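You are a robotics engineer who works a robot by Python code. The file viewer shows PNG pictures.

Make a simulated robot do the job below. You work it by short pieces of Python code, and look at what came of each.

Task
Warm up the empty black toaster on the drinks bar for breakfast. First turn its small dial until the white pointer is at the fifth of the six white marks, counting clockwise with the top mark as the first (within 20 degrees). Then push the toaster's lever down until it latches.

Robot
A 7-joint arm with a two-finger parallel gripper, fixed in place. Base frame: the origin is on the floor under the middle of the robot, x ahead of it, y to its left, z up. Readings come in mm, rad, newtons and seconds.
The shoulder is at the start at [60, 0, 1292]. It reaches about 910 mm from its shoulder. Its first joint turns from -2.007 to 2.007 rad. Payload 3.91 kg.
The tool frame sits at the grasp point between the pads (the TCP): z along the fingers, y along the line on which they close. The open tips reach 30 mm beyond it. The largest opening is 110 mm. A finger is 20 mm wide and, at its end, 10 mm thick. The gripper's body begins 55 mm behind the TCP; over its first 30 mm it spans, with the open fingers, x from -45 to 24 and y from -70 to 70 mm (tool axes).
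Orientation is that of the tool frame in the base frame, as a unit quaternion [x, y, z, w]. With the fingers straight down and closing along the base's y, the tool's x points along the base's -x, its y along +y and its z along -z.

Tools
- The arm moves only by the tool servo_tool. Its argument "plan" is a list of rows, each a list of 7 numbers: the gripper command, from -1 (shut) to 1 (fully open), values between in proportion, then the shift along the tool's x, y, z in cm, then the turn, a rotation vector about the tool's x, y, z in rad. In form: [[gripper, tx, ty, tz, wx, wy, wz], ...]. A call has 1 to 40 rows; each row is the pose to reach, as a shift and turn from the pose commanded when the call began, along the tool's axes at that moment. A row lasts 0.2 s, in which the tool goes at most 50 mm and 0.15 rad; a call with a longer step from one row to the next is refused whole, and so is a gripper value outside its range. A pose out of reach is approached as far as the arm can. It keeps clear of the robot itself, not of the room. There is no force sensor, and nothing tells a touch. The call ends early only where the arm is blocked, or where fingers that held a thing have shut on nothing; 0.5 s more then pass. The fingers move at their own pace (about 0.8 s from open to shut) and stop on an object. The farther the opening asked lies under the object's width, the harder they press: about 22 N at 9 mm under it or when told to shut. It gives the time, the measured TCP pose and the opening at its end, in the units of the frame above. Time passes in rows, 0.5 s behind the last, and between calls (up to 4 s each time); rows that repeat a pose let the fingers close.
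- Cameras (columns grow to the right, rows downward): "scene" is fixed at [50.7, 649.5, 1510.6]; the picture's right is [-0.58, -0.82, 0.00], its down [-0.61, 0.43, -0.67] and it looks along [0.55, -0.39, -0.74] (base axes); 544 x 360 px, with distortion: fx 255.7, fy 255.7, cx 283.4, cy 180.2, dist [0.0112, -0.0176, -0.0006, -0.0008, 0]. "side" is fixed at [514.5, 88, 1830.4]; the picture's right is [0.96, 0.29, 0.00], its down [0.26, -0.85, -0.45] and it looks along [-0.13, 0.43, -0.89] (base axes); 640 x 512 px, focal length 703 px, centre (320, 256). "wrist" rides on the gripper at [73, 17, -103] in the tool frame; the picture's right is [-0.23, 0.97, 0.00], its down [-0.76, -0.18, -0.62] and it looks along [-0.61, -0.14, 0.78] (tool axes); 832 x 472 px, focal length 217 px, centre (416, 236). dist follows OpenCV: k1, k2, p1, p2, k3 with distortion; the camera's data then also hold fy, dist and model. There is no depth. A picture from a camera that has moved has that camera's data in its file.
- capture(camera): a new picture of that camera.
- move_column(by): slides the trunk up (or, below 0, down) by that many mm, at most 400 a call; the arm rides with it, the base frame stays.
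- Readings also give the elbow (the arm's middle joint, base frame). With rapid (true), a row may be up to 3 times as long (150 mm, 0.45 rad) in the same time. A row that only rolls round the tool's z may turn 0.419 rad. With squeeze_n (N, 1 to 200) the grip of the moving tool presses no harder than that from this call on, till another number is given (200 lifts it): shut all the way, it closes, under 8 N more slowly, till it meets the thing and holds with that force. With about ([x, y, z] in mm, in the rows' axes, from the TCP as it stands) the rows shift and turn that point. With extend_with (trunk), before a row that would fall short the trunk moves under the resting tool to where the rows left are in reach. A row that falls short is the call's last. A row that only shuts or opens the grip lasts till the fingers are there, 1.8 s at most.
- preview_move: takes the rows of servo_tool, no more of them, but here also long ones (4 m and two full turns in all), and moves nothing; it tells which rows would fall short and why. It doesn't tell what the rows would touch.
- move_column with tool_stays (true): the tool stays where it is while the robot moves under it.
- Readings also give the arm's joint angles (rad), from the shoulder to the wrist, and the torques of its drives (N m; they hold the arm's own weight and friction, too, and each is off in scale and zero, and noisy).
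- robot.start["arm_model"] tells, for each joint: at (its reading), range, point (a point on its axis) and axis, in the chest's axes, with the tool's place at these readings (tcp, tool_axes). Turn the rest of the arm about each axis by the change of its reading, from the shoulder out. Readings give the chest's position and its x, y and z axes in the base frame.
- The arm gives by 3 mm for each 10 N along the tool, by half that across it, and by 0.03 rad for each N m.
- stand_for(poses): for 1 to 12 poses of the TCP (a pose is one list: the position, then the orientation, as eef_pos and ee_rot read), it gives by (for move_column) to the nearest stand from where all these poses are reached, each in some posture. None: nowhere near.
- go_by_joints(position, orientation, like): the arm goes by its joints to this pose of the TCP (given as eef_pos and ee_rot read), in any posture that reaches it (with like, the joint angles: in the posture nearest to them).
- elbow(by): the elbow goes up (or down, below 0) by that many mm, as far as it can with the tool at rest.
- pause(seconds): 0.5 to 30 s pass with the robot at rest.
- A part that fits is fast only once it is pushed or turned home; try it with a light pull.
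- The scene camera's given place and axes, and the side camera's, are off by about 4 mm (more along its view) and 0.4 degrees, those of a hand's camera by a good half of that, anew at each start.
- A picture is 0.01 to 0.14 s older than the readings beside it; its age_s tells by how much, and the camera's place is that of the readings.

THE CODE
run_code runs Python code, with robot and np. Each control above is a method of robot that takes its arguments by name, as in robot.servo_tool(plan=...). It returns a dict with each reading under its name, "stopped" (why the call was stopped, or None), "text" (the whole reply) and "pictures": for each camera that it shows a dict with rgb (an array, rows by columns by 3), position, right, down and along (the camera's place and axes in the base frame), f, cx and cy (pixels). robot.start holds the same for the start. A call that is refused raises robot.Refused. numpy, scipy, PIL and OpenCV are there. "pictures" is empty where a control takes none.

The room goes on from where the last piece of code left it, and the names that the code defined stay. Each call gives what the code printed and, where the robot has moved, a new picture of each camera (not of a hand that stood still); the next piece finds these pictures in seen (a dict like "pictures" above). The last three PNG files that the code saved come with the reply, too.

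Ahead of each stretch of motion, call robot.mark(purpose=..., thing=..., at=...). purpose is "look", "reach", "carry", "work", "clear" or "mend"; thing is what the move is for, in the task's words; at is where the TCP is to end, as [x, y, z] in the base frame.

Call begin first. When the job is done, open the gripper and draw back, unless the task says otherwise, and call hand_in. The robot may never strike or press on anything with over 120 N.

Request:
begin()

```text
The code runs in /workdir/runs/start0.
time_s: 0.0
eef_pos: [197.2, 388.5, 1305.6]
ee_rot: [0.0, 1.0, 0.0, 0.0]
width: 110.0
joint angles: [-1.007, 0.265, 0.271, 1.925, -0.086, 0.963, 1.318]
joint torques: [0.56, -12.29, 0.41, -6.88, -0.08, -0.04, 0.02]
elbow: [124.9, 121.4, 1656.8]
trunk travel left (down, up): [-877.0, 113.0]
chest position: [1.4, 0.7, 1291.1]
chest axes: [[1.0, 0.0, -0.0001], [0.0, 1.0, -0.0001], [0.0001, 0.0001, 1.0]]
at 0 s; pictures: scene, wrist, side
```

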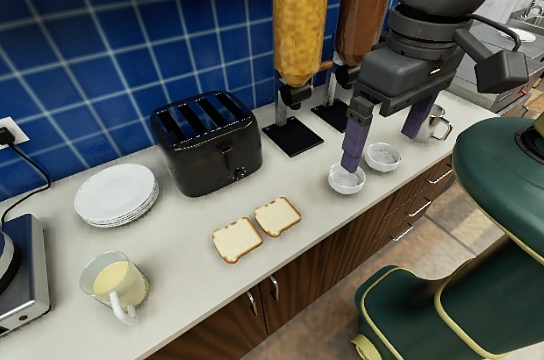

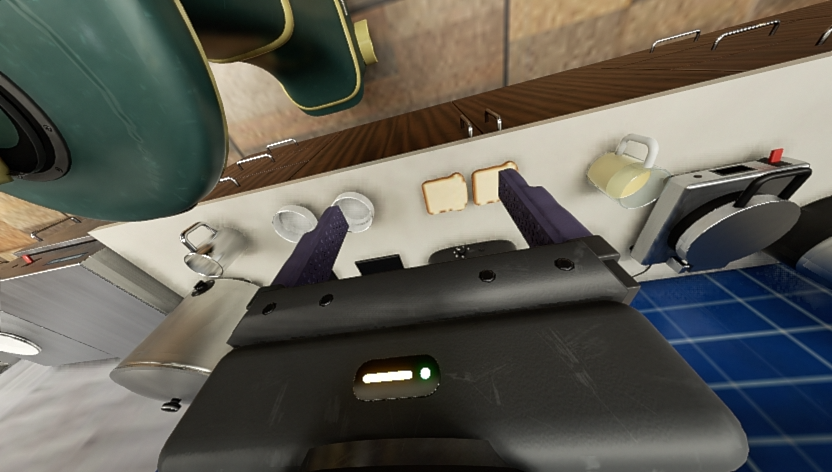

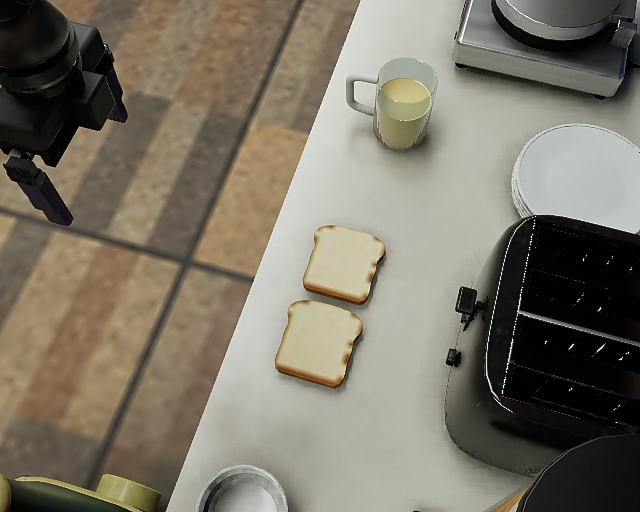

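```python
from PIL import Image
import cv2
st=robot.start
print(st.keys())
print(st['text'])
print(st['arm_model'])
for k,p in st['pictures'].items():
    print(k,{a:b for a,b in p.items() if a!='rgb'})
def crop(p,box,s,name,gamma=1.0):
    im=p['rgb'][box[1]:box[3],box[0]:box[2]].astype(float)/255
    im=(im**gamma*255).astype(np.uint8)
    Image.fromarray(im).resize((im.shape[1]*s,im.shape[0]*s),Image.BICUBIC).save(name)
P=st['pictures']
crop(P['scene'],(170,120,280,210),9,'a.png',0.6)
crop(P['side'],(420,260,540,400),7,'b.png',0.6)
crop(P['wrist'],(420,225,520,275),9,'c.png',0.6)
```

```text
dict_keys(['stopped', 'text', 'time_s', 'eef_pos', 'ee_rot', 'width', 'joint angles', 'joint torques', 'elbow', 'trunk travel left (down, up)', 'chest position', 'chest axes', 'pictures', 'arm_model'])
time_s: 0.0
eef_pos: [197.2, 388.5, 1305.6]
ee_rot: [0.0, 1.0, 0.0, 0.0]
width: 110.0
joint angles: [-1.007, 0.265, 0.271, 1.925, -0.086, 0.963, 1.318]
joint torques: [0.56, -12.29, 0.41, -6.88, -0.08, -0.04, 0.02]
elbow: [124.9, 121.4, 1656.8]
trunk travel left (down, up): [-877.0, 113.0]
chest position: [1.4, 0.7, 1291.1]
chest axes: [[1.0, 0.0, -0.0001], [0.0, 1.0, -0.0001], [0.0001, 0.0001, 1.0]]
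{'at': [-1.00653, 0.26477, 0.27122, 1.9244, -0.0857, 0.96342, 1.31772], 'range': [[-1.95477, 1.95477], [-0.31416, 2.70526], [-2.56563, 2.56563], [0.03491, 2.56563], [-2.86234, 2.86234], [-2.00713, 2.00713], [-3.00197, 3.00197]], 'point': [[59.9, -0.1, -99.8], [59.9, -0.1, 0.2], [76.2, 25.6, 112.7], [124.3, 120.6, 365.7], [153.3, 219.7, 339.6], [196.9, 388.1, 218.7], [196.9, 388.1, 148.7]], 'axis': [[0.0001, 0.0001, -1.0], [-0.845, 0.5347, 0.0], [0.1398, 0.221, 0.9652], [-0.9524, 0.2968, 0.07], [0.2058, 0.795, -0.5706], [-0.9682, 0.2504, -0.0003], [0.0004, 0.0001, -1.0]], 'slides': [False, False, False, False, False, False, False], 'tcp': [197.0, 388.1, 13.7], 'tool_axes': [[-1.0, 0.0, -0.0004], [0.0, 1.0, 0.0001], [0.0004, 0.0001, -1.0]]}
scene {'position': array([  50.7,  649.5, 1510.6]), 'right': array([-0.5774, -0.8165,  0.    ]), 'down': array([-0.6062,  0.4287, -0.6698]), 'along': array([ 0.5469, -0.3868, -0.7425]), 'f': 255.7, 'cx': 283.4, 'cy': 180.2, 'fy': 255.7, 'dist': array([ 0.0112, -0.0176, -0.0006, -0.0008,  0.    ]), 'model': 'radial', 'age_s': 0.018}
wrist {'position': array([ 124.8,  406.8, 1407.8]), 'right': array([2.294e-01, 9.733e-01, 2.000e-04]), 'down': array([ 0.7615, -0.1796,  0.6228]), 'along': array([ 0.6062, -0.1426, -0.7824]), 'f': 217.1, 'cx': 416.0, 'cy': 236.0, 'age_s': 0.032}
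side {'position': array([ 514.5,   88. , 1830.4]), 'right': array([0.9574, 0.2886, 0.    ]), 'down': array([ 0.2572, -0.853 , -0.4542]), 'along': array([-0.1311,  0.4348, -0.8909]), 'f': 703.4, 'cx': 320.0, 'cy': 256.0, 'age_s': 0.032}
at 0 s; pictures: a.png, b.png, c.png
```

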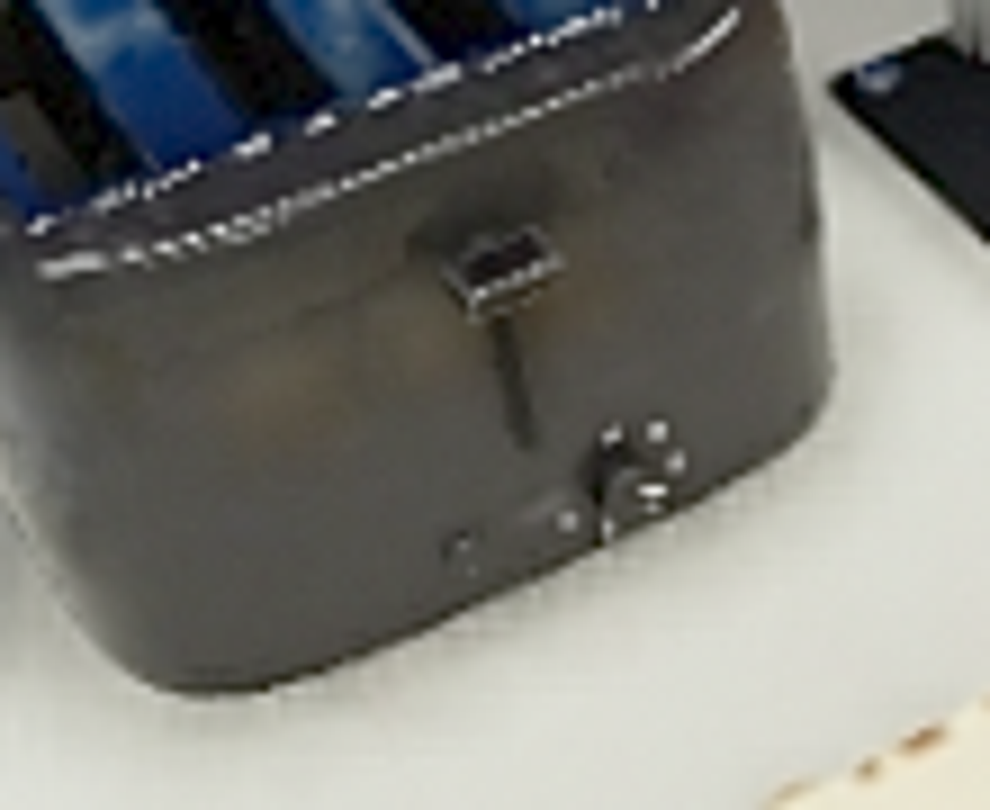

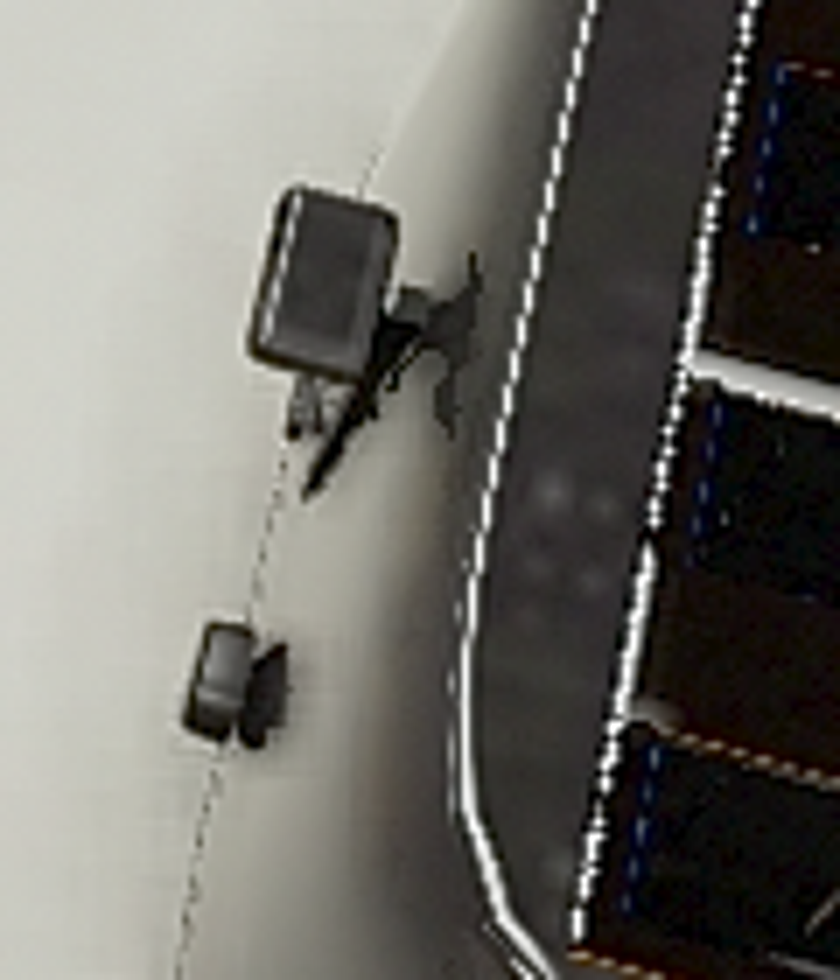

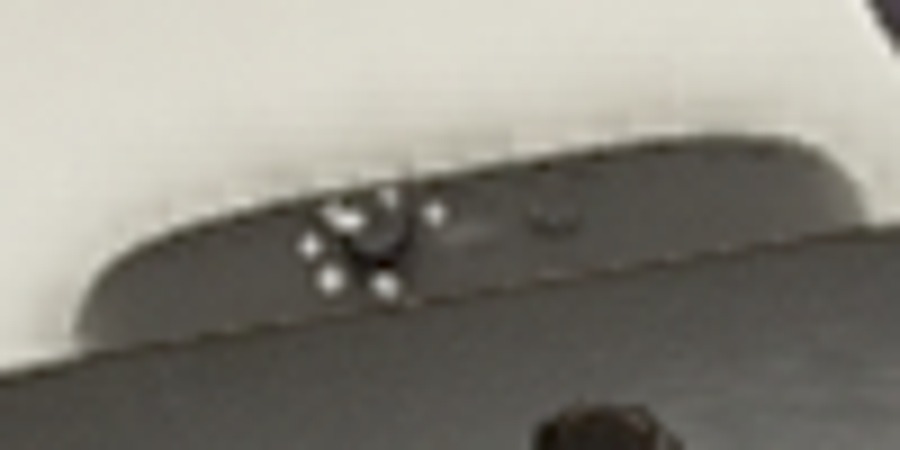

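```python
def ray(p,u,v):
    if 'dist' in p:
        K=np.array([[p['f'],0,p['cx']],[0,p.get('fy',p['f']),p['cy']],[0,0,1]])
        x,y=cv2.undistortPoints(np.array([[[u,v]]],float),K,np.array(p['dist']))[0,0]
    else:
        x,y=(u-p['cx'])/p['f'],(v-p['cy'])/p['f']
    d=x*np.array(p['right'])+y*np.array(p['down'])+np.array(p['along'])
    return np.array(p['position'],float),d/np.linalg.norm(d)
def tri(*rs):
    A=np.zeros((3,3));b=np.zeros(3)
    for o,d in rs:
        M=np.eye(3)-np.outer(d,d);A+=M;b+=M@o
    X=np.linalg.solve(A,b)
    return X.round(1),[round(float(np.linalg.norm(np.cross(X-o,d))),1) for o,d in rs]
def proj(p,X):
    d=np.array(X)-p['position'];z=d@p['along'];x=d@p['right']/z;y=d@p['down']/z
    if 'dist' in p:
        k1,k2,p1,p2,k3=p['dist'];r=x*x+y*y;s=1+k1*r+k2*r*r
        x,y=x*s+2*p1*x*y+p2*(r+2*x*x),y*s+p1*(r+2*y*y)+2*p2*x*y
    return np.array([p['cx']+p['f']*x,p['cy']+p['f']*y])
def onz(p,u,v,z):
    o,d=ray(p,u,v);return (o+d*(z-o[2])/d[2]).round(1)
S,D,W=P['scene'],P['side'],P['wrist']
sc=lambda x,y:ray(S,170+x/9,120+y/9)
sd=lambda x,y:ray(D,420+x/7,260+y/7)
wr=lambda x,y:ray(W,420+x/9,225+y/9)
print('lever',tri(sc(503,262),sd(325,275)))
print('dial',tri(sc(637,497),sd(195,675),wr(372,232)))
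print('dial',tri(sc(637,497),sd(195,675)))
print('button',tri(sc(463,553),sd(300,410),wr(555,212)))
for a,b in [((612,435),(385,285)),((657,430),(331,279)),((677,461),(309,244)),((568,519),(434,213)),((608,530),(389,195))]:
    print('mark',tri(sc(*a),wr(*b)))
print('toast1',tri(ray(S,237,238),ray(D,344,261)))
print('toast2',tri(ray(S,278,215),ray(D,319,340),ray(W,445,194)))
crop(P['scene'],(130,70,330,280),5,'a.png',0.7)
crop(P['side'],(240,190,640,512),3,'b.png',0.7)
crop(P['wrist'],(400,150,540,275),7,'c.png',0.7)
```

```text
lever (array([ 586.3,  468. , 1039.4]), [0.9, 0.9])
dial (array([590.2, 438. , 915.2]), [3.8, 0.6, 3.4])
dial (array([589.9, 437.8, 911.8]), [1.8, 1.8])
button (array([599.5, 499.6, 913.6]), [1.1, 0.6, 1.5])
mark (array([595.1, 439.2, 939.8]), [0.7, 0.7])
mark (array([595.1, 422.4, 932.7]), [0.8, 0.8])
mark (array([593.4, 417.5, 915.8]), [1.0, 1.0])
mark (array([595.8, 461. , 909.3]), [0.5, 0.5])
mark (array([594.4, 447.8, 897.2]), [1.0, 1.0])
toast1 (array([411.7, 550.8, 885.1]), [1.0, 1.0])
toast2 (array([410. , 418.7, 884.5]), [3.3, 3.3, 1.6])
at 0 s; pictures: a.png, b.png, c.png
```

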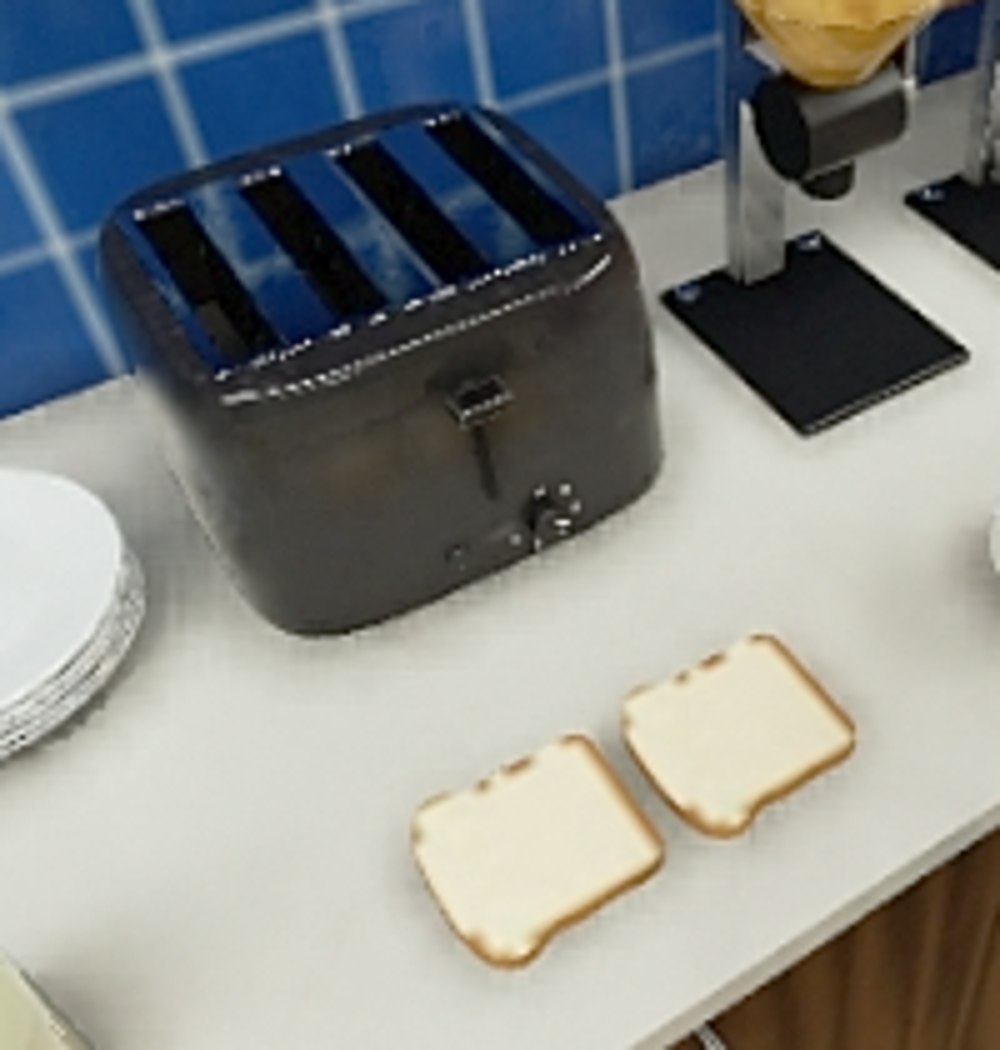

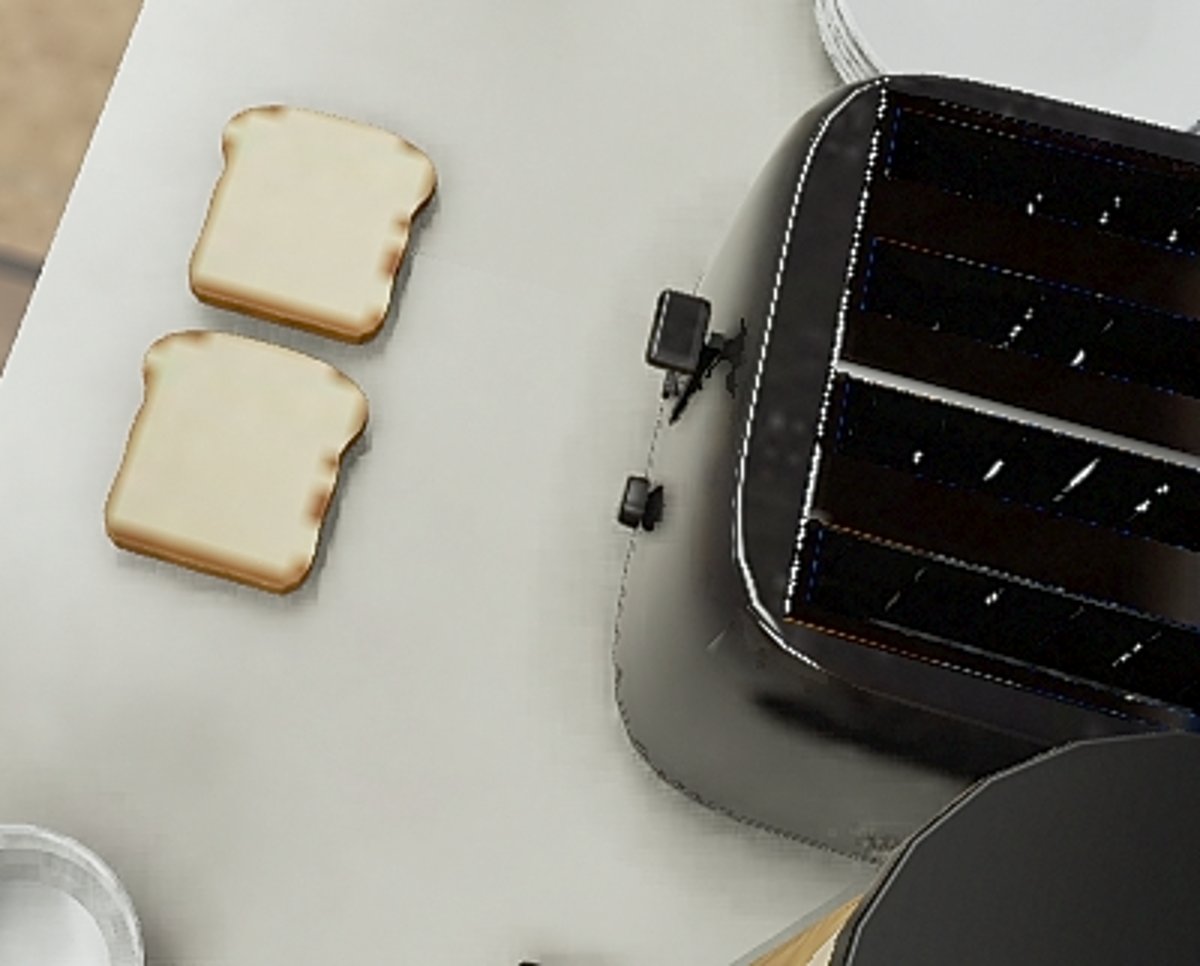

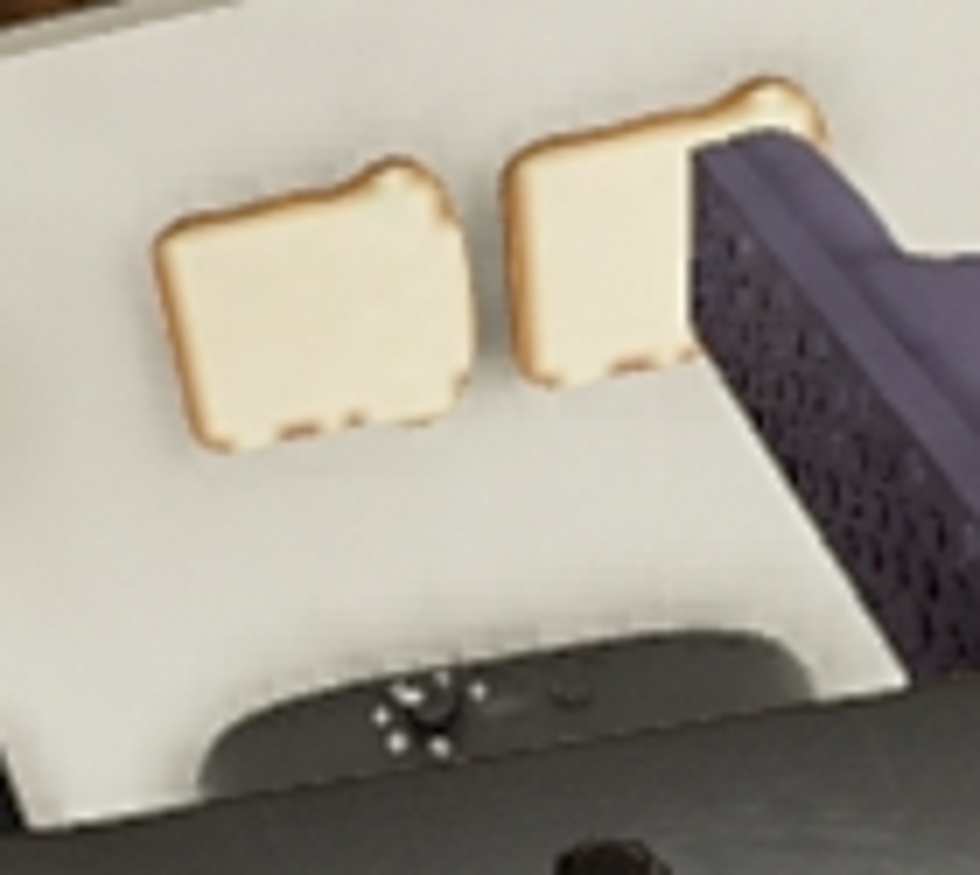

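```python
sc=lambda x,y:ray(S,130+x/5,70+y/5)
sd=lambda x,y:ray(D,240+x/3,190+y/3)
wr=lambda x,y:ray(W,400+x/7,150+y/7)
print('top plate corners',tri(sc(218,378),sd(884,80)),tri(sc(604,237),sd(787,618)))
for z in (1080,1090):
    a=onz(D,240+884/3,190+80/3,z);b=onz(D,240+787/3,190+618/3,z);print(a,b,np.degrees(np.arctan2(a[0]-b[0],a[1]-b[1])))
# counter edge
for z in (860,870,880):
    print(z,onz(D,359,0,z),onz(D,167,511,z),onz(S,147,358,z),onz(S,440,161,z),onz(W,831,55,z),onz(W,230,194,z))
crop(P['scene'],(320,0,544,190),5,'a.png',0.6)
crop(P['side'],(0,0,160,240),5,'b.png',0.5)
crop(P['wrist'],(0,0,832,472),2,'c.png',0.7)
```

```text
top plate corners (array([ 642.2,  586.6, 1071.6]), [1.6, 1.6]) (array([ 644.6,  351.6, 1065.4]), [1.6, 1.6])
[ 641.7  582.7 1080. ] [ 643.2  347.9 1080. ] -0.3660242765107962
[ 640.   576.1 1090. ] [ 641.5  344.4 1090. ] -0.370921314766497
860 [ 285.  1106.1  860. ] [288.2 145.7 860. ] [283.4 836.6 860. ] [ 275.  -213.8  860. ] [ 297.3 1193.   860. ] [ 283.9 -164.5  860. ]
870 [ 287.3 1095.6  870. ] [290.6 145.1 870. ] [279.8 833.8 870. ] [ 271.6 -200.5  870. ] [ 294.2 1178.7  870. ] [ 281. -154.  870.]
880 [ 289.7 1085.1  880. ] [292.9 144.5 880. ] [276.2 830.9 880. ] [ 268.1 -187.3  880. ] [ 291.  1164.3  880. ] [ 278.1 -143.6  880. ]
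at 0 s; pictures: a.png, b.png, c.png
```

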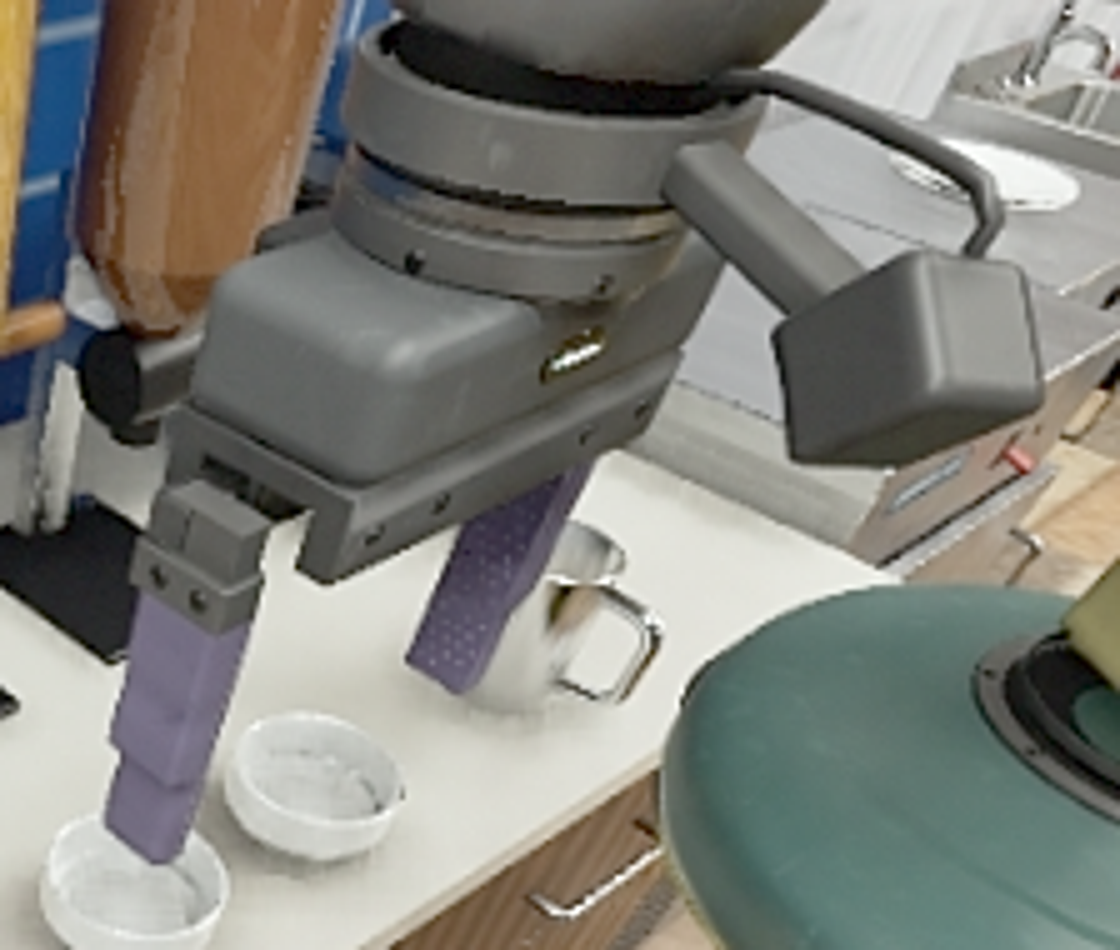

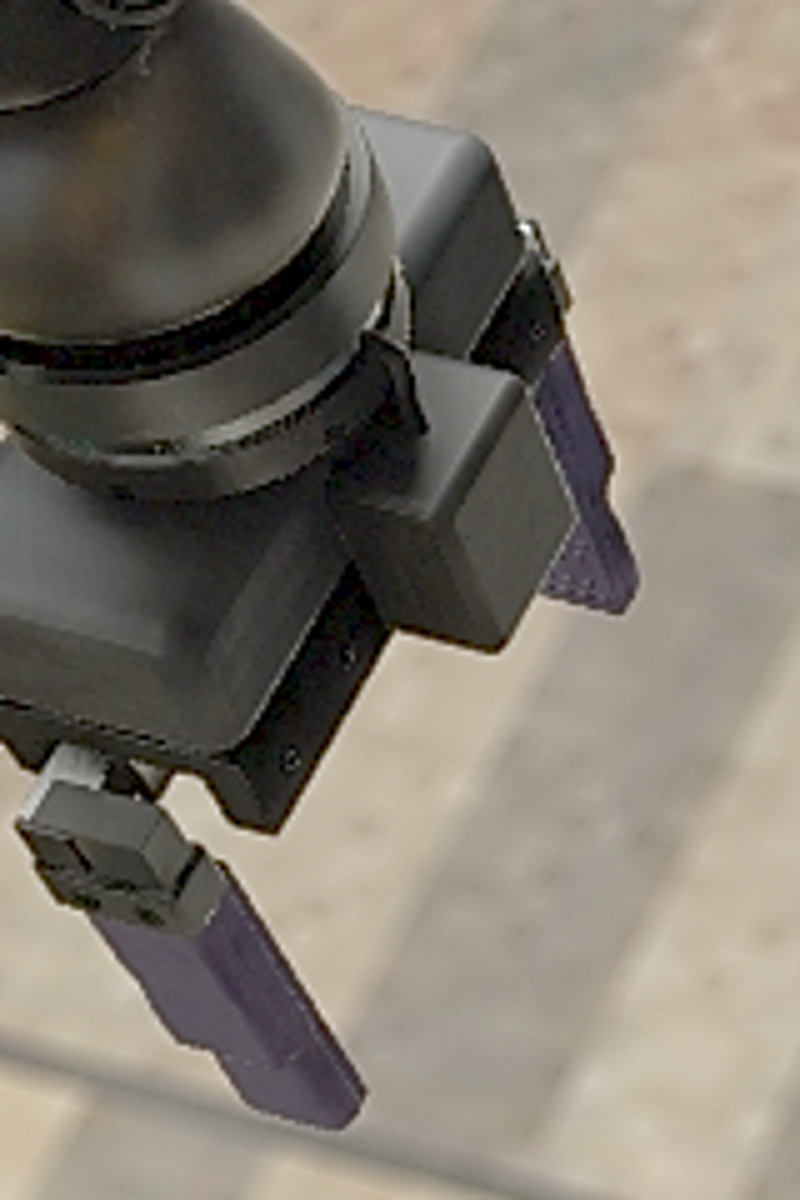

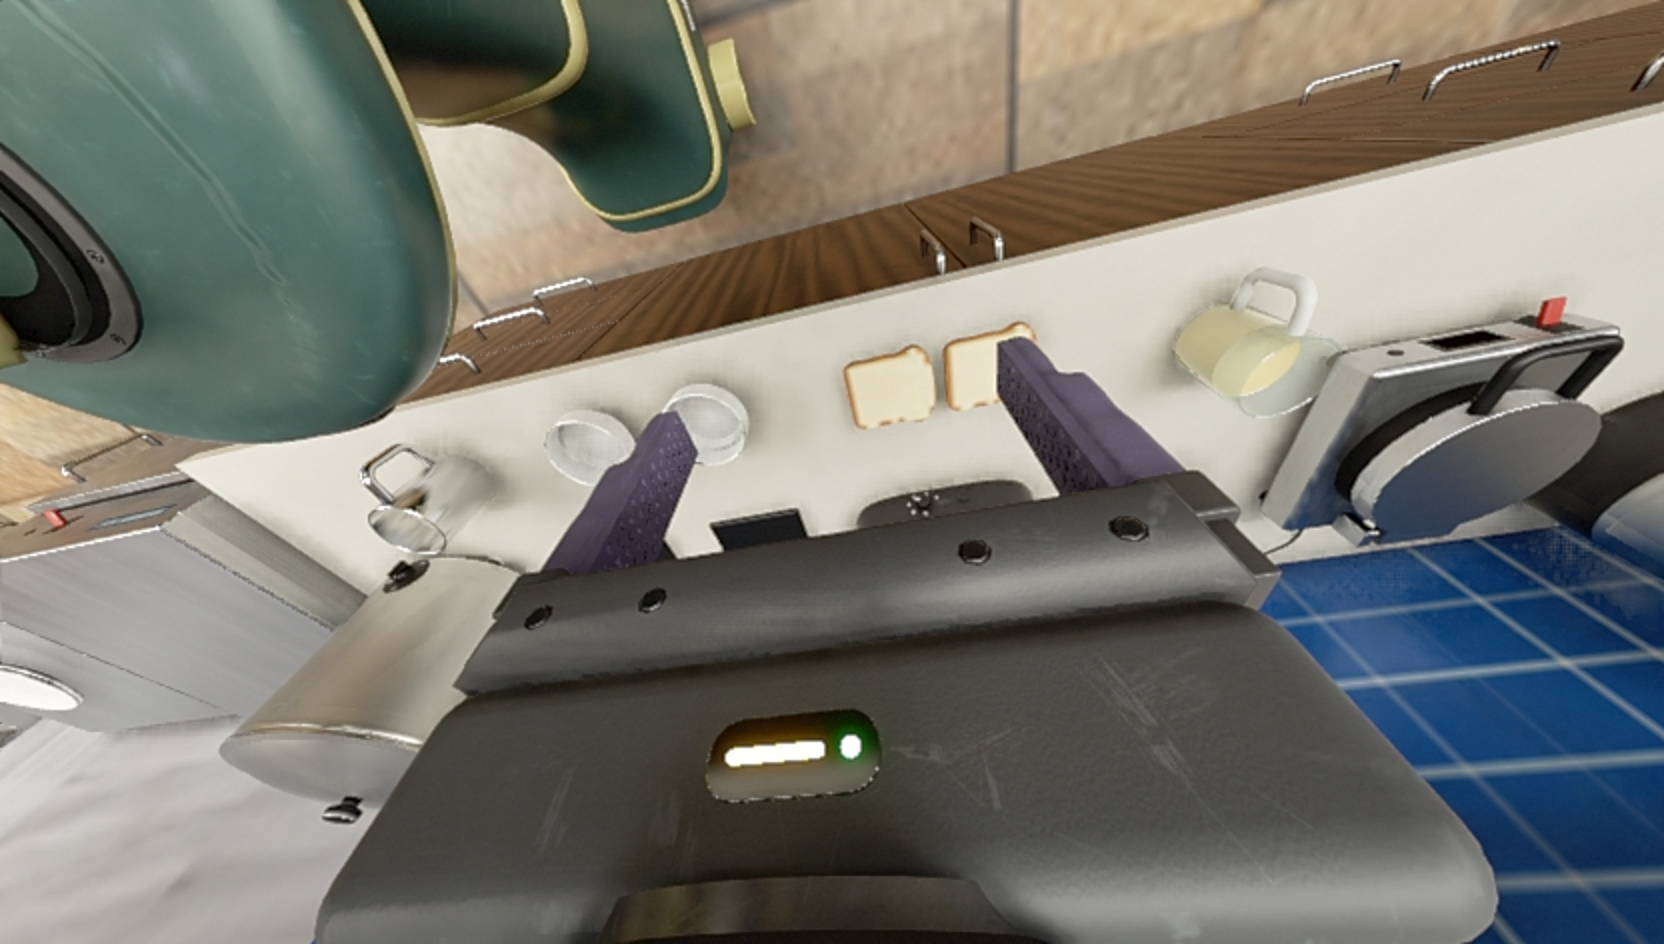

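```python
from scipy.spatial.transform import Rotation as Rot, Slerp
import itertools
def box(x,y,z): return np.array(list(itertools.product(x,y,z)),float)
R0=Rot.from_quat(st['ee_rot']).as_matrix();p0=np.array(st['eef_pos'])
camR=R0.T@np.array([W['right'],W['down'],W['along']]).T; camp=R0.T@(W['position']-p0)
print(camp)
def parts(w):
    h=w/2
    return dict(body=box((-24,24),(-54,54),(-107,-55)),bump=box((-45,-24),(-17,17),(-107,-75)),
      f1=box((-10,10),(h,h+10),(-55,30)),f2=box((-10,10),(-h,-h-10),(-55,30)),
      g1=box((-10,10),(h,h+15),(-70,5)),g2=box((-10,10),(-h,-h-15),(-70,5)),
      cam=box((-21,21),(-13,13),(-30,0))@camR.T+camp,
      wrist=box((-40,40),(-40,40),(-250,-107)))
def overlay(p,pos,R,w,bx,s,name,gamma=.6,pts=()):
    im=p['rgb'][bx[1]:bx[3],bx[0]:bx[2]].astype(float)/255
    im=cv2.resize((im**gamma*255).astype(np.uint8),None,fx=s,fy=s,interpolation=cv2.INTER_CUBIC)
    if pos is not None:
      for k,B in parts(w).items():
        if k=='wrist':continue
        Xs=[pos+R@b for b in B]
        if min((X-p['position'])@p['along'] for X in Xs)<5: continue
        uv=[tuple(((proj(p,X)-bx[:2])*s).astype(int).tolist()) for X in Xs]
        for i in range(8):
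            for j in (1,2,4):
                if i^j>i: cv2.line(im,uv[i],uv[i^j],(255,0,0),1)
    for X in pts: cv2.circle(im,tuple(((proj(p,X)-bx[:2])*s).astype(int).tolist()),2,(0,255,0),-1)
    Image.fromarray(im).save(name)
overlay(S,p0,R0,110,(320,0,544,190),5,'a.png')
overlay(D,p0,R0,110,(0,0,160,240),5,'b.png')
def Rg(th,ph):
    # th: tilt below horizontal, ph: clockwise roll about +x (dial axis)
    return (Rot.from_euler('x',ph,degrees=True)*Rot.from_euler('y',-(90-th),degrees=True)).as_matrix()@np.diag([-1,1,-1.])
FACE=597;DY,DZ=439,916
def gp(th,ph,gap=2.5,up=2.0):
    R=Rg(th,ph);c=np.array([FACE-gap,DY,DZ])+Rot.from_euler('x',ph,degrees=True).apply([0,0,up])
    return c-R@np.array([-10,0,30.]),R
for th in (35,40,45,50,55):
    for ph in (-60,-50,-40,0,40,50,60):
        p,R=gp(th,ph)
        print(th,ph,{k:(int((B@R.T+p)[:,2].min()),int((B@R.T+p)[:,0].max())) for k,B in parts(40).items() if k in('body','bump','cam','wrist','f1','f2')})
```

```text
[  72.4   18.3 -102.2]
35 -60 {'body': (880, 532), 'bump': (938, 528), 'f1': (882, 594), 'f2': (926, 594), 'cam': (876, 442), 'wrist': (901, 499)}
35 -50 {'body': (889, 532), 'bump': (950, 528), 'f1': (883, 594), 'f2': (922, 594), 'cam': (881, 442), 'wrist': (910, 499)}
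35 -40 {'body': (898, 532), 'bump': (961, 528), 'f1': (885, 594), 'f2': (917, 594), 'cam': (886, 442), 'wrist': (920, 499)}
35 0 {'body': (938, 532), 'bump': (989, 528), 'f1': (901, 594), 'f2': (901, 594), 'cam': (908, 442), 'wrist': (955, 499)}
35 40 {'body': (898, 532), 'bump': (961, 528), 'f1': (917, 594), 'f2': (885, 594), 'cam': (911, 442), 'wrist': (920, 499)}
35 50 {'body': (889, 532), 'bump': (950, 528), 'f1': (922, 594), 'f2': (883, 594), 'cam': (912, 442), 'wrist': (910, 499)}
35 60 {'body': (880, 532), 'bump': (938, 528), 'f1': (926, 594), 'f2': (882, 594), 'cam': (912, 442), 'wrist': (901, 499)}
40 -60 {'body': (884, 538), 'bump': (941, 536), 'f1': (883, 594), 'f2': (926, 594), 'cam': (884, 443), 'wrist': (907, 508)}
40 -50 {'body': (894, 538), 'bump': (954, 536), 'f1': (884, 594), 'f2': (922, 594), 'cam': (891, 443), 'wrist': (918, 508)}
40 -40 {'body': (904, 538), 'bump': (966, 536), 'f1': (886, 594), 'f2': (918, 594), 'cam': (899, 443), 'wrist': (929, 508)}
40 0 {'body': (946, 538), 'bump': (996, 536), 'f1': (902, 594), 'f2': (902, 594), 'cam': (923, 443), 'wrist': (967, 508)}
40 40 {'body': (904, 538), 'bump': (966, 536), 'f1': (918, 594), 'f2': (886, 594), 'cam': (921, 443), 'wrist': (929, 508)}
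40 50 {'body': (894, 538), 'bump': (954, 536), 'f1': (922, 594), 'f2': (884, 594), 'cam': (920, 443), 'wrist': (918, 508)}
40 60 {'body': (884, 538), 'bump': (941, 536), 'f1': (926, 594), 'f2': (883, 594), 'cam': (919, 443), 'wrist': (907, 508)}
45 -60 {'body': (888, 544), 'bump': (944, 545), 'f1': (883, 594), 'f2': (927, 594), 'cam': (892, 447), 'wrist': (913, 518)}
45 -50 {'body': (899, 544), 'bump': (958, 545), 'f1': (885, 594), 'f2': (923, 594), 'cam': (901, 447), 'wrist': (926, 518)}
45 -40 {'body': (910, 544), 'bump': (971, 545), 'f1': (887, 594), 'f2': (919, 594), 'cam': (910, 447), 'wrist': (938, 518)}
45 0 {'body': (954, 544), 'bump': (1002, 545), 'f1': (903, 594), 'f2': (903, 594), 'cam': (937, 447), 'wrist': (979, 518)}
45 40 {'body': (910, 544), 'bump': (971, 545), 'f1': (919, 594), 'f2': (887, 594), 'cam': (932, 447), 'wrist': (938, 518)}
45 50 {'body': (899, 544), 'bump': (958, 545), 'f1': (923, 594), 'f2': (885, 594), 'cam': (929, 447), 'wrist': (926, 518)}
45 60 {'body': (888, 544), 'bump': (944, 545), 'f1': (927, 594), 'f2': (883, 594), 'cam': (926, 447), 'wrist': (913, 518)}
50 -60 {'body': (891, 550), 'bump': (946, 553), 'f1': (884, 594), 'f2': (927, 594), 'cam': (900, 452), 'wrist': (918, 529)}
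50 -50 {'body': (903, 550), 'bump': (961, 553), 'f1': (886, 594), 'f2': (924, 594), 'cam': (910, 452), 'wrist': (933, 529)}
50 -40 {'body': (915, 550), 'bump': (975, 553), 'f1': (888, 594), 'f2': (920, 594), 'cam': (920, 452), 'wrist': (947, 529)}
50 0 {'body': (961, 550), 'bump': (1007, 553), 'f1': (905, 594), 'f2': (905, 594), 'cam': (950, 452), 'wrist': (990, 529)}
50 40 {'body': (915, 550), 'bump': (975, 553), 'f1': (920, 594), 'f2': (888, 594), 'cam': (942, 452), 'wrist': (947, 529)}
50 50 {'body': (903, 550), 'bump': (961, 553), 'f1': (924, 594), 'f2': (886, 594), 'cam': (938, 452), 'wrist': (933, 529)}
50 60 {'body': (891, 550), 'bump': (946, 553), 'f1': (927, 594), 'f2': (884, 594), 'cam': (933, 452), 'wrist': (918, 529)}
55 -60 {'body': (895, 557), 'bump': (949, 562), 'f1': (885, 594), 'f2': (928, 594), 'cam': (907, 458), 'wrist': (924, 540)}
55 -50 {'body': (908, 557), 'bump': (964, 562), 'f1': (886, 594), 'f2': (925, 594), 'cam': (918, 458), 'wrist': (940, 540)}
55 -40 {'body': (921, 557), 'bump': (978, 562), 'f1': (889, 594), 'f2': (921, 594), 'cam': (930, 458), 'wrist': (955, 540)}
55 0 {'body': (968, 557), 'bump': (1012, 562), 'f1': (906, 594), 'f2': (906, 594), 'cam': (963, 458), 'wrist': (1001, 540)}
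55 40 {'body': (921, 557), 'bump': (978, 562), 'f1': (921, 594), 'f2': (889, 594), 'cam': (952, 458), 'wrist': (955, 540)}
55 50 {'body': (908, 557), 'bump': (964, 562), 'f1': (925, 594), 'f2': (886, 594), 'cam': (946, 458), 'wrist': (940, 540)}
55 60 {'body': (895, 557), 'bump': (949, 562), 'f1': (928, 594), 'f2': (885, 594), 'cam': (940, 458), 'wrist': (924, 540)}
at 0 s; pictures: a.png, b.png
```

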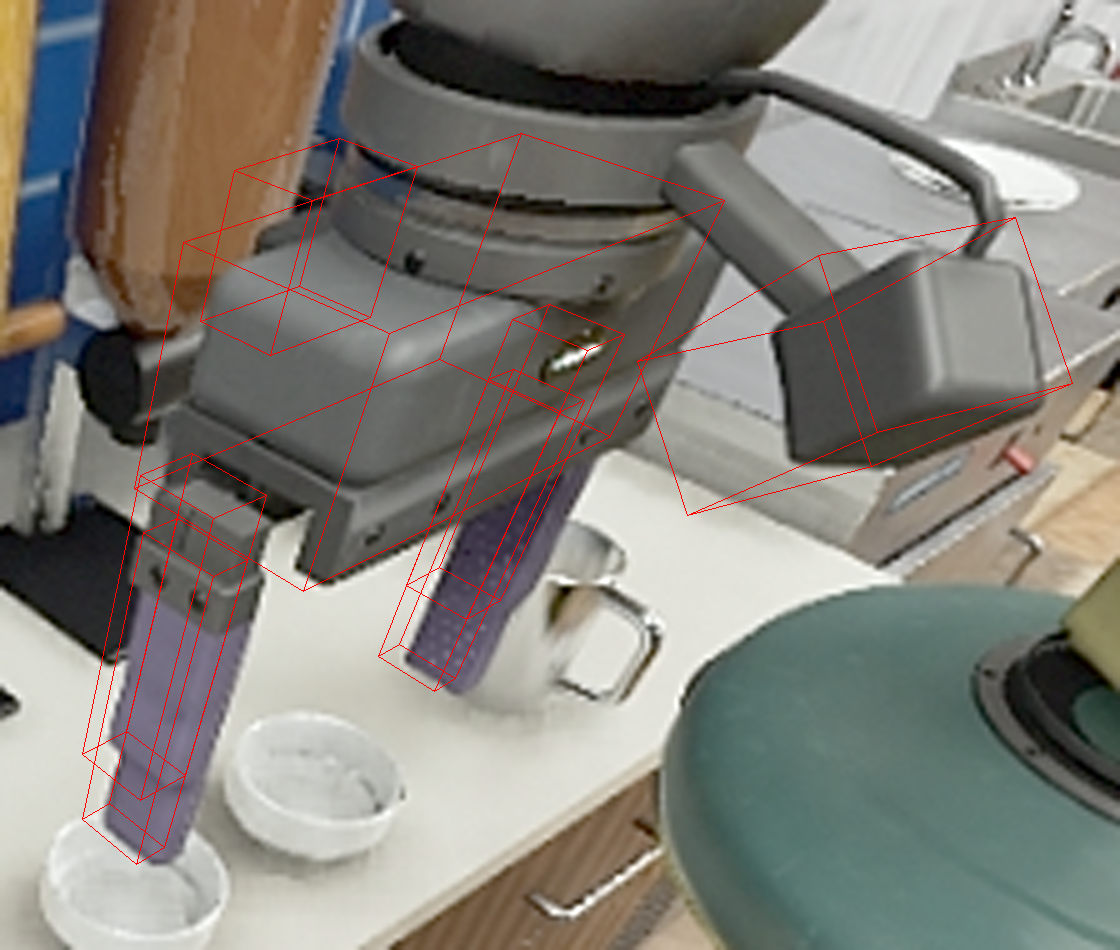

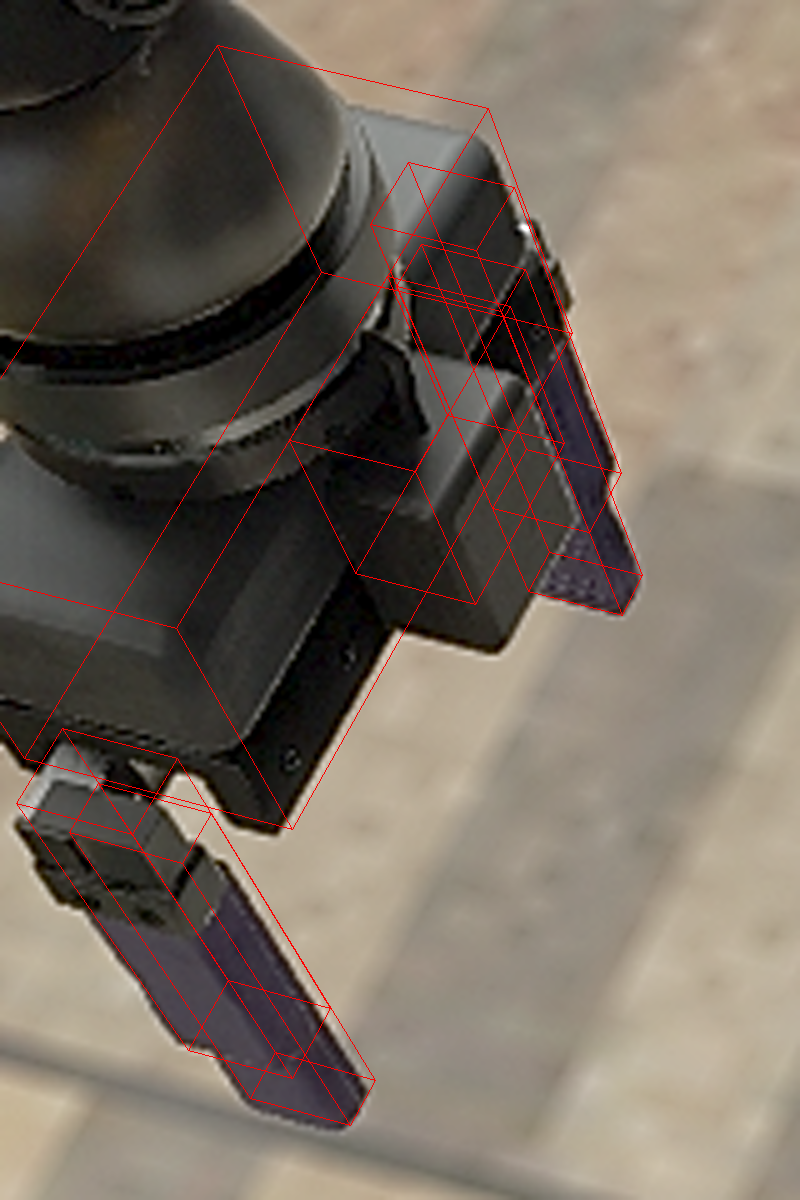

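```python
TH=43
def pose7(p,R): return list(map(float,p))+list(map(float,Rot.from_matrix(R).as_quat()))
poses=[pose7(*gp(TH,ph)) for ph in (-45,-20,0,30,55)]
RL=Rg(50,0)
poses+=[pose7(np.array([585,468,z])-RL@[10,0,30],RL) for z in (1070,950)]
print(robot.stand_for(poses=poses))
am=st['arm_model']
def fk(q,chest):
    T=np.eye(4);pts=[]
    for i in range(7):
        a=np.array(am['axis'][i]);pt=np.array(am['point'][i])
        pts.append(T[:3,:3]@pt+T[:3,3]+chest)
        Ri=Rot.from_rotvec(a/np.linalg.norm(a)*(q[i]-am['at'][i])).as_matrix()
        Ti=np.eye(4);Ti[:3,:3]=Ri;Ti[:3,3]=pt-Ri@pt;T=T@Ti
    return T[:3,:3]@am['tcp']+T[:3,3]+chest,T[:3,:3]@np.array(am['tool_axes']).T,pts
from scipy.optimize import least_squares
rg=np.array(am['range'])
def ik(p,R,q0,chest):
    def f(q):
        a,B,_=fk(q,chest);return np.r_[a-p,300*Rot.from_matrix(B@R.T).as_rotvec(),3*(q-q0)]
    r=least_squares(f,np.clip(q0,rg[:,0]+1e-3,rg[:,1]-1e-3),bounds=(rg[:,0],rg[:,1]));return r.x,np.linalg.norm(r.fun[:6])
for dz in (-150,-200,-250,-300):
    ch=np.array(st['chest position'])+[0,0,dz];q=np.array(am['at'])
    p1,R1=gp(TH,-45,gap=50);sl=Slerp([0,1],Rot.from_matrix([R0,R1]))
    for t in np.linspace(0,1,12): q,e=ik((p0+[0,0,dz])*(1-t)+p1*t,sl(t).as_matrix(),q,ch)
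    print(dz)
    for ph in range(-45,56,10):
        q,e=ik(*gp(TH,ph),q,ch)
        if ph in(-45,5,55):print(ph,q.round(2),round(e,1),fk(q,ch)[2][3].round(),fk(q,ch)[2][5].round())
print('cup',tri(ray(S,107,272),ray(D,408,80)),'bowl',onz(S,347,177,915),onz(D,242,505,915))
```

```text
{'stopped': None, 'text': 'by: -200.0', 'by': -200.0, 'pictures': {}}
-150
-45 [-1.08  1.35 -0.21  0.91 -0.96  1.18  1.2 ] 0.0 [ 250.  339. 1190.] [ 416.  549. 1026.]
5 [-1.26  1.14 -0.64  1.54 -1.04  0.13  2.16] 0.1 [ 195.  341. 1277.] [ 416.  426. 1070.]
55 [-1.38  1.42 -0.99  1.83 -0.09 -0.92  2.2 ] 0.0 [ 164.  375. 1181.] [ 416.  312. 1005.]
-200
-45 [-1.08  1.25 -0.19  0.96 -0.98  1.2   1.16] 0.0 [ 248.  332. 1179.] [ 416.  549. 1026.]
5 [-1.17  0.99 -0.48  1.56 -1.14  0.25  2.11] 0.1 [ 211.  309. 1277.] [ 416.  426. 1070.]
55 [-1.38  1.27 -0.98  1.87 -0.18 -0.89  2.16] 0.0 [ 165.  365. 1186.] [ 416.  312. 1005.]
-250
-45 [-1.07  1.16 -0.17  0.99 -0.99  1.24  1.11] 0.0 [ 246.  323. 1162.] [ 416.  549. 1026.]
5 [-1.08  0.87 -0.33  1.55 -1.13  0.37  1.98] 0.1 [ 221.  276. 1266.] [ 416.  426. 1070.]
55 [-1.37  1.12 -0.97  1.9  -0.27 -0.83  2.11] 0.0 [ 165.  346. 1190.] [ 416.  312. 1005.]
-300
-45 [-1.06  1.09 -0.14  0.98 -1.    1.29  1.04] 0.0 [ 243.  312. 1139.] [ 416.  549. 1026.]
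5 [-1.01  0.77 -0.22  1.53 -1.07  0.48  1.83] 0.0 [ 225.  248. 1245.] [ 416.  426. 1070.]
55 [-1.35  0.98 -0.95  1.9  -0.35 -0.75  2.07] 0.0 [ 163.  321. 1190.] [ 416.  312. 1005.]
cup (array([432.9, 823. , 994.7]), [0.7, 0.7]) bowl [384.  166.6 915. ] [387.2 175.8 915. ]
at 0 s; pictures: scene, wrist, side
```

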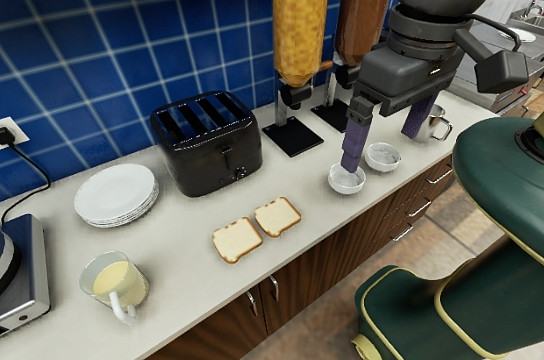

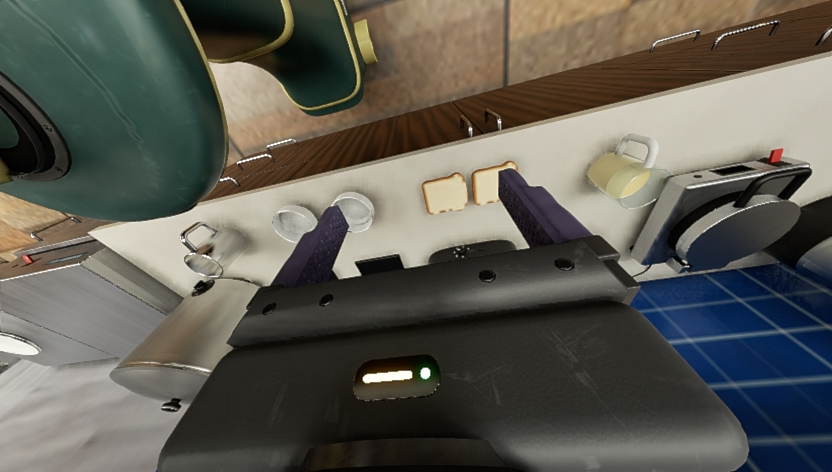

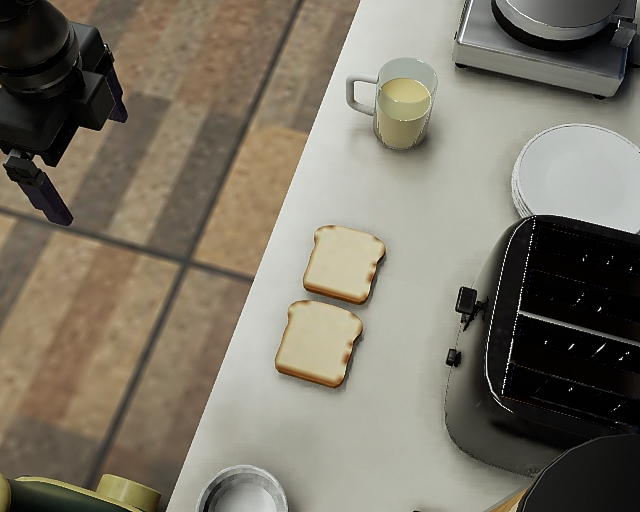

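```python
for z in (1150,1100,1050):
    print(z,[onz(W,u,v,z) for u,v in ((228,140),(215,185),(180,214),(130,221))],onz(S,453,158,z),onz(S,470,125,z))
cmd={'p':p0.copy(),'R':R0.copy()}
def g_of(w): return float(np.clip(w/55-1,-1,1))
def rows(path,p=None,R=None):
    p=cmd['p'] if p is None else p;R=cmd['R'] if R is None else R
    return [[g_of(w)]+list(map(float,R.T@(P_-p)/10))+list(map(float,Rot.from_matrix(R.T@R_).as_rotvec())) for P_,R_,w in path]
def run(path,**kw):
    r=robot.servo_tool(plan=rows(path),**kw)
    cmd['p'],cmd['R']=path[-1][0].copy(),path[-1][1].copy()
    Rm=Rot.from_quat(r['ee_rot']).as_matrix()
    print(r['text']);print('err',(np.array(r['eef_pos'])-cmd['p']).round(1),np.degrees(Rot.from_matrix(Rm@cmd['R'].T).as_rotvec()).round(2))
    return r
def ease(n): 
    t=np.arange(1,n+1)/n;return 0.35*t+0.65*(1-np.cos(np.pi*t))/2
def clear(path):
    for P_,R_,w in path: print(P_.round(),{k:(int((B@R_.T+P_)[:,2].min()),int((B@R_.T+P_)[:,0].max())) for k,B in parts(w).items() if k in('body','bump','cam','wrist','f1','f2')})
pa=p0+[0,0,-200]
pb,Rb=gp(TH,-45,gap=40);pb=pb+[0,0,12]
sl=Slerp([0,1],Rot.from_matrix([R0,Rb]));mid=pb+[-150,0,60]
path=[((1-t)**2*pa+2*t*(1-t)*mid+t*t*pb,sl(t).as_matrix(),110-68*min(1,t*1.6)) for t in ease(15)]
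clear(path)
```

```text
1150 [array([ 142.1,  186. , 1150. ]), array([ 184.4,  128.8, 1150. ]), array([ 210. ,   46.4, 1150. ]), array([ 203.3,  -34.2, 1150. ])] [ 164.7  140.9 1150. ] [2.049e+02 1.000e+00 1.150e+03]
1100 [array([ 145.4,  143.2, 1100. ]), array([ 196. ,   74.9, 1100. ]), array([ 226.6,  -23.5, 1100. ]), array([ 218.5, -119.7, 1100. ])] [ 180.5   70.4 1100. ] [ 226.3  -89.  1100. ]
1050 [array([ 148.8,  100.4, 1050. ]), array([ 207.6,   21. , 1050. ]), array([ 243.1,  -93.4, 1050. ]), array([ 233.7, -205.2, 1050. ])] [ 1.963e+02 -1.000e-01  1.050e+03] [ 247.7 -178.9 1050. ]
[ 208.  392. 1099.] {'body': (1152, 231), 'bump': (1174, 251), 'f1': (1067, 218), 'f2': (1070, 219), 'cam': (1190, 147), 'wrist': (1204, 246)}
[ 224.  397. 1090.] {'body': (1140, 246), 'bump': (1165, 264), 'f1': (1055, 234), 'f2': (1062, 237), 'cam': (1176, 159), 'wrist': (1192, 258)}
[ 244.  404. 1078.] {'body': (1124, 264), 'bump': (1153, 282), 'f1': (1041, 255), 'f2': (1052, 259), 'cam': (1159, 174), 'wrist': (1176, 274)}
[ 269.  411. 1065.] {'body': (1106, 286), 'bump': (1138, 301), 'f1': (1025, 281), 'f2': (1040, 286), 'cam': (1138, 192), 'wrist': (1156, 293)}
[ 296.  418. 1050.] {'body': (1085, 310), 'bump': (1122, 324), 'f1': (1008, 309), 'f2': (1027, 315), 'cam': (1114, 212), 'wrist': (1135, 313)}
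[ 325.  425. 1034.] {'body': (1063, 336), 'bump': (1104, 347), 'f1': (990, 340), 'f2': (1013, 346), 'cam': (1089, 235), 'wrist': (1111, 335)}
[ 355.  431. 1018.] {'body': (1040, 362), 'bump': (1086, 371), 'f1': (974, 372), 'f2': (999, 378), 'cam': (1062, 258), 'wrist': (1086, 356)}
[ 386.  437. 1003.] {'body': (1017, 387), 'bump': (1067, 394), 'f1': (959, 405), 'f2': (984, 410), 'cam': (1036, 283), 'wrist': (1060, 378)}
[415. 442. 989.] {'body': (995, 412), 'bump': (1048, 417), 'f1': (946, 436), 'f2': (971, 440), 'cam': (1010, 307), 'wrist': (1036, 398)}
[442. 445. 976.] {'body': (975, 434), 'bump': (1031, 438), 'f1': (933, 465), 'f2': (961, 469), 'cam': (986, 330), 'wrist': (1013, 417)}
[467. 447. 965.] {'body': (957, 454), 'bump': (1015, 457), 'f1': (922, 491), 'f2': (952, 494), 'cam': (965, 351), 'wrist': (992, 434)}
[488. 449. 955.] {'body': (942, 472), 'bump': (1001, 473), 'f1': (912, 514), 'f2': (945, 516), 'cam': (947, 370), 'wrist': (974, 449)}
[506. 449. 948.] {'body': (930, 486), 'bump': (989, 486), 'f1': (905, 533), 'f2': (940, 534), 'cam': (933, 386), 'wrist': (959, 461)}
[519. 450. 942.] {'body': (920, 497), 'bump': (981, 497), 'f1': (900, 547), 'f2': (936, 547), 'cam': (922, 399), 'wrist': (948, 470)}
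[528. 450. 939.] {'body': (914, 504), 'bump': (975, 504), 'f1': (897, 557), 'f2': (933, 557), 'cam': (913, 408), 'wrist': (941, 477)}
at 0 s; pictures: none, as the robot has not moved
```

```python
robot.mark(purpose='reach',thing="the toaster's small dial",at=[float(v) for v in pb])
r=robot.move_column(by=-200);print(r['text'])
cmd['p']=np.array(r['eef_pos']);cmd['R']=Rot.from_quat(r['ee_rot']).as_matrix()
swing=[(*gp(TH,ph),24) for ph in np.linspace(-45,58,15)]
print(robot.preview_move(plan=rows(path+swing))['text'])
```

```text
time_s: 3.0
eef_pos: [196.4, 388.8, 1105.9]
ee_rot: [0.0, 1.0, 0.0, 0.0]
width: 110.0
joint angles: [-1.009, 0.265, 0.269, 1.923, -0.086, 0.963, 1.318]
joint torques: [0.24, -11.96, 0.85, -6.89, -0.19, -0.1, 0.04]
elbow: [126.4, 119.5, 1460.4]
trunk travel left (down, up): [-677.0, 313.0]
chest position: [-0.6, 0.5, 1091.8]
chest axes: [[1.0, 0.0, -0.0001], [0.0, 1.0, -0.0002], [0.0001, 0.0002, 1.0]]
every row is in reach
at 3 s; pictures: scene, wrist, side
```

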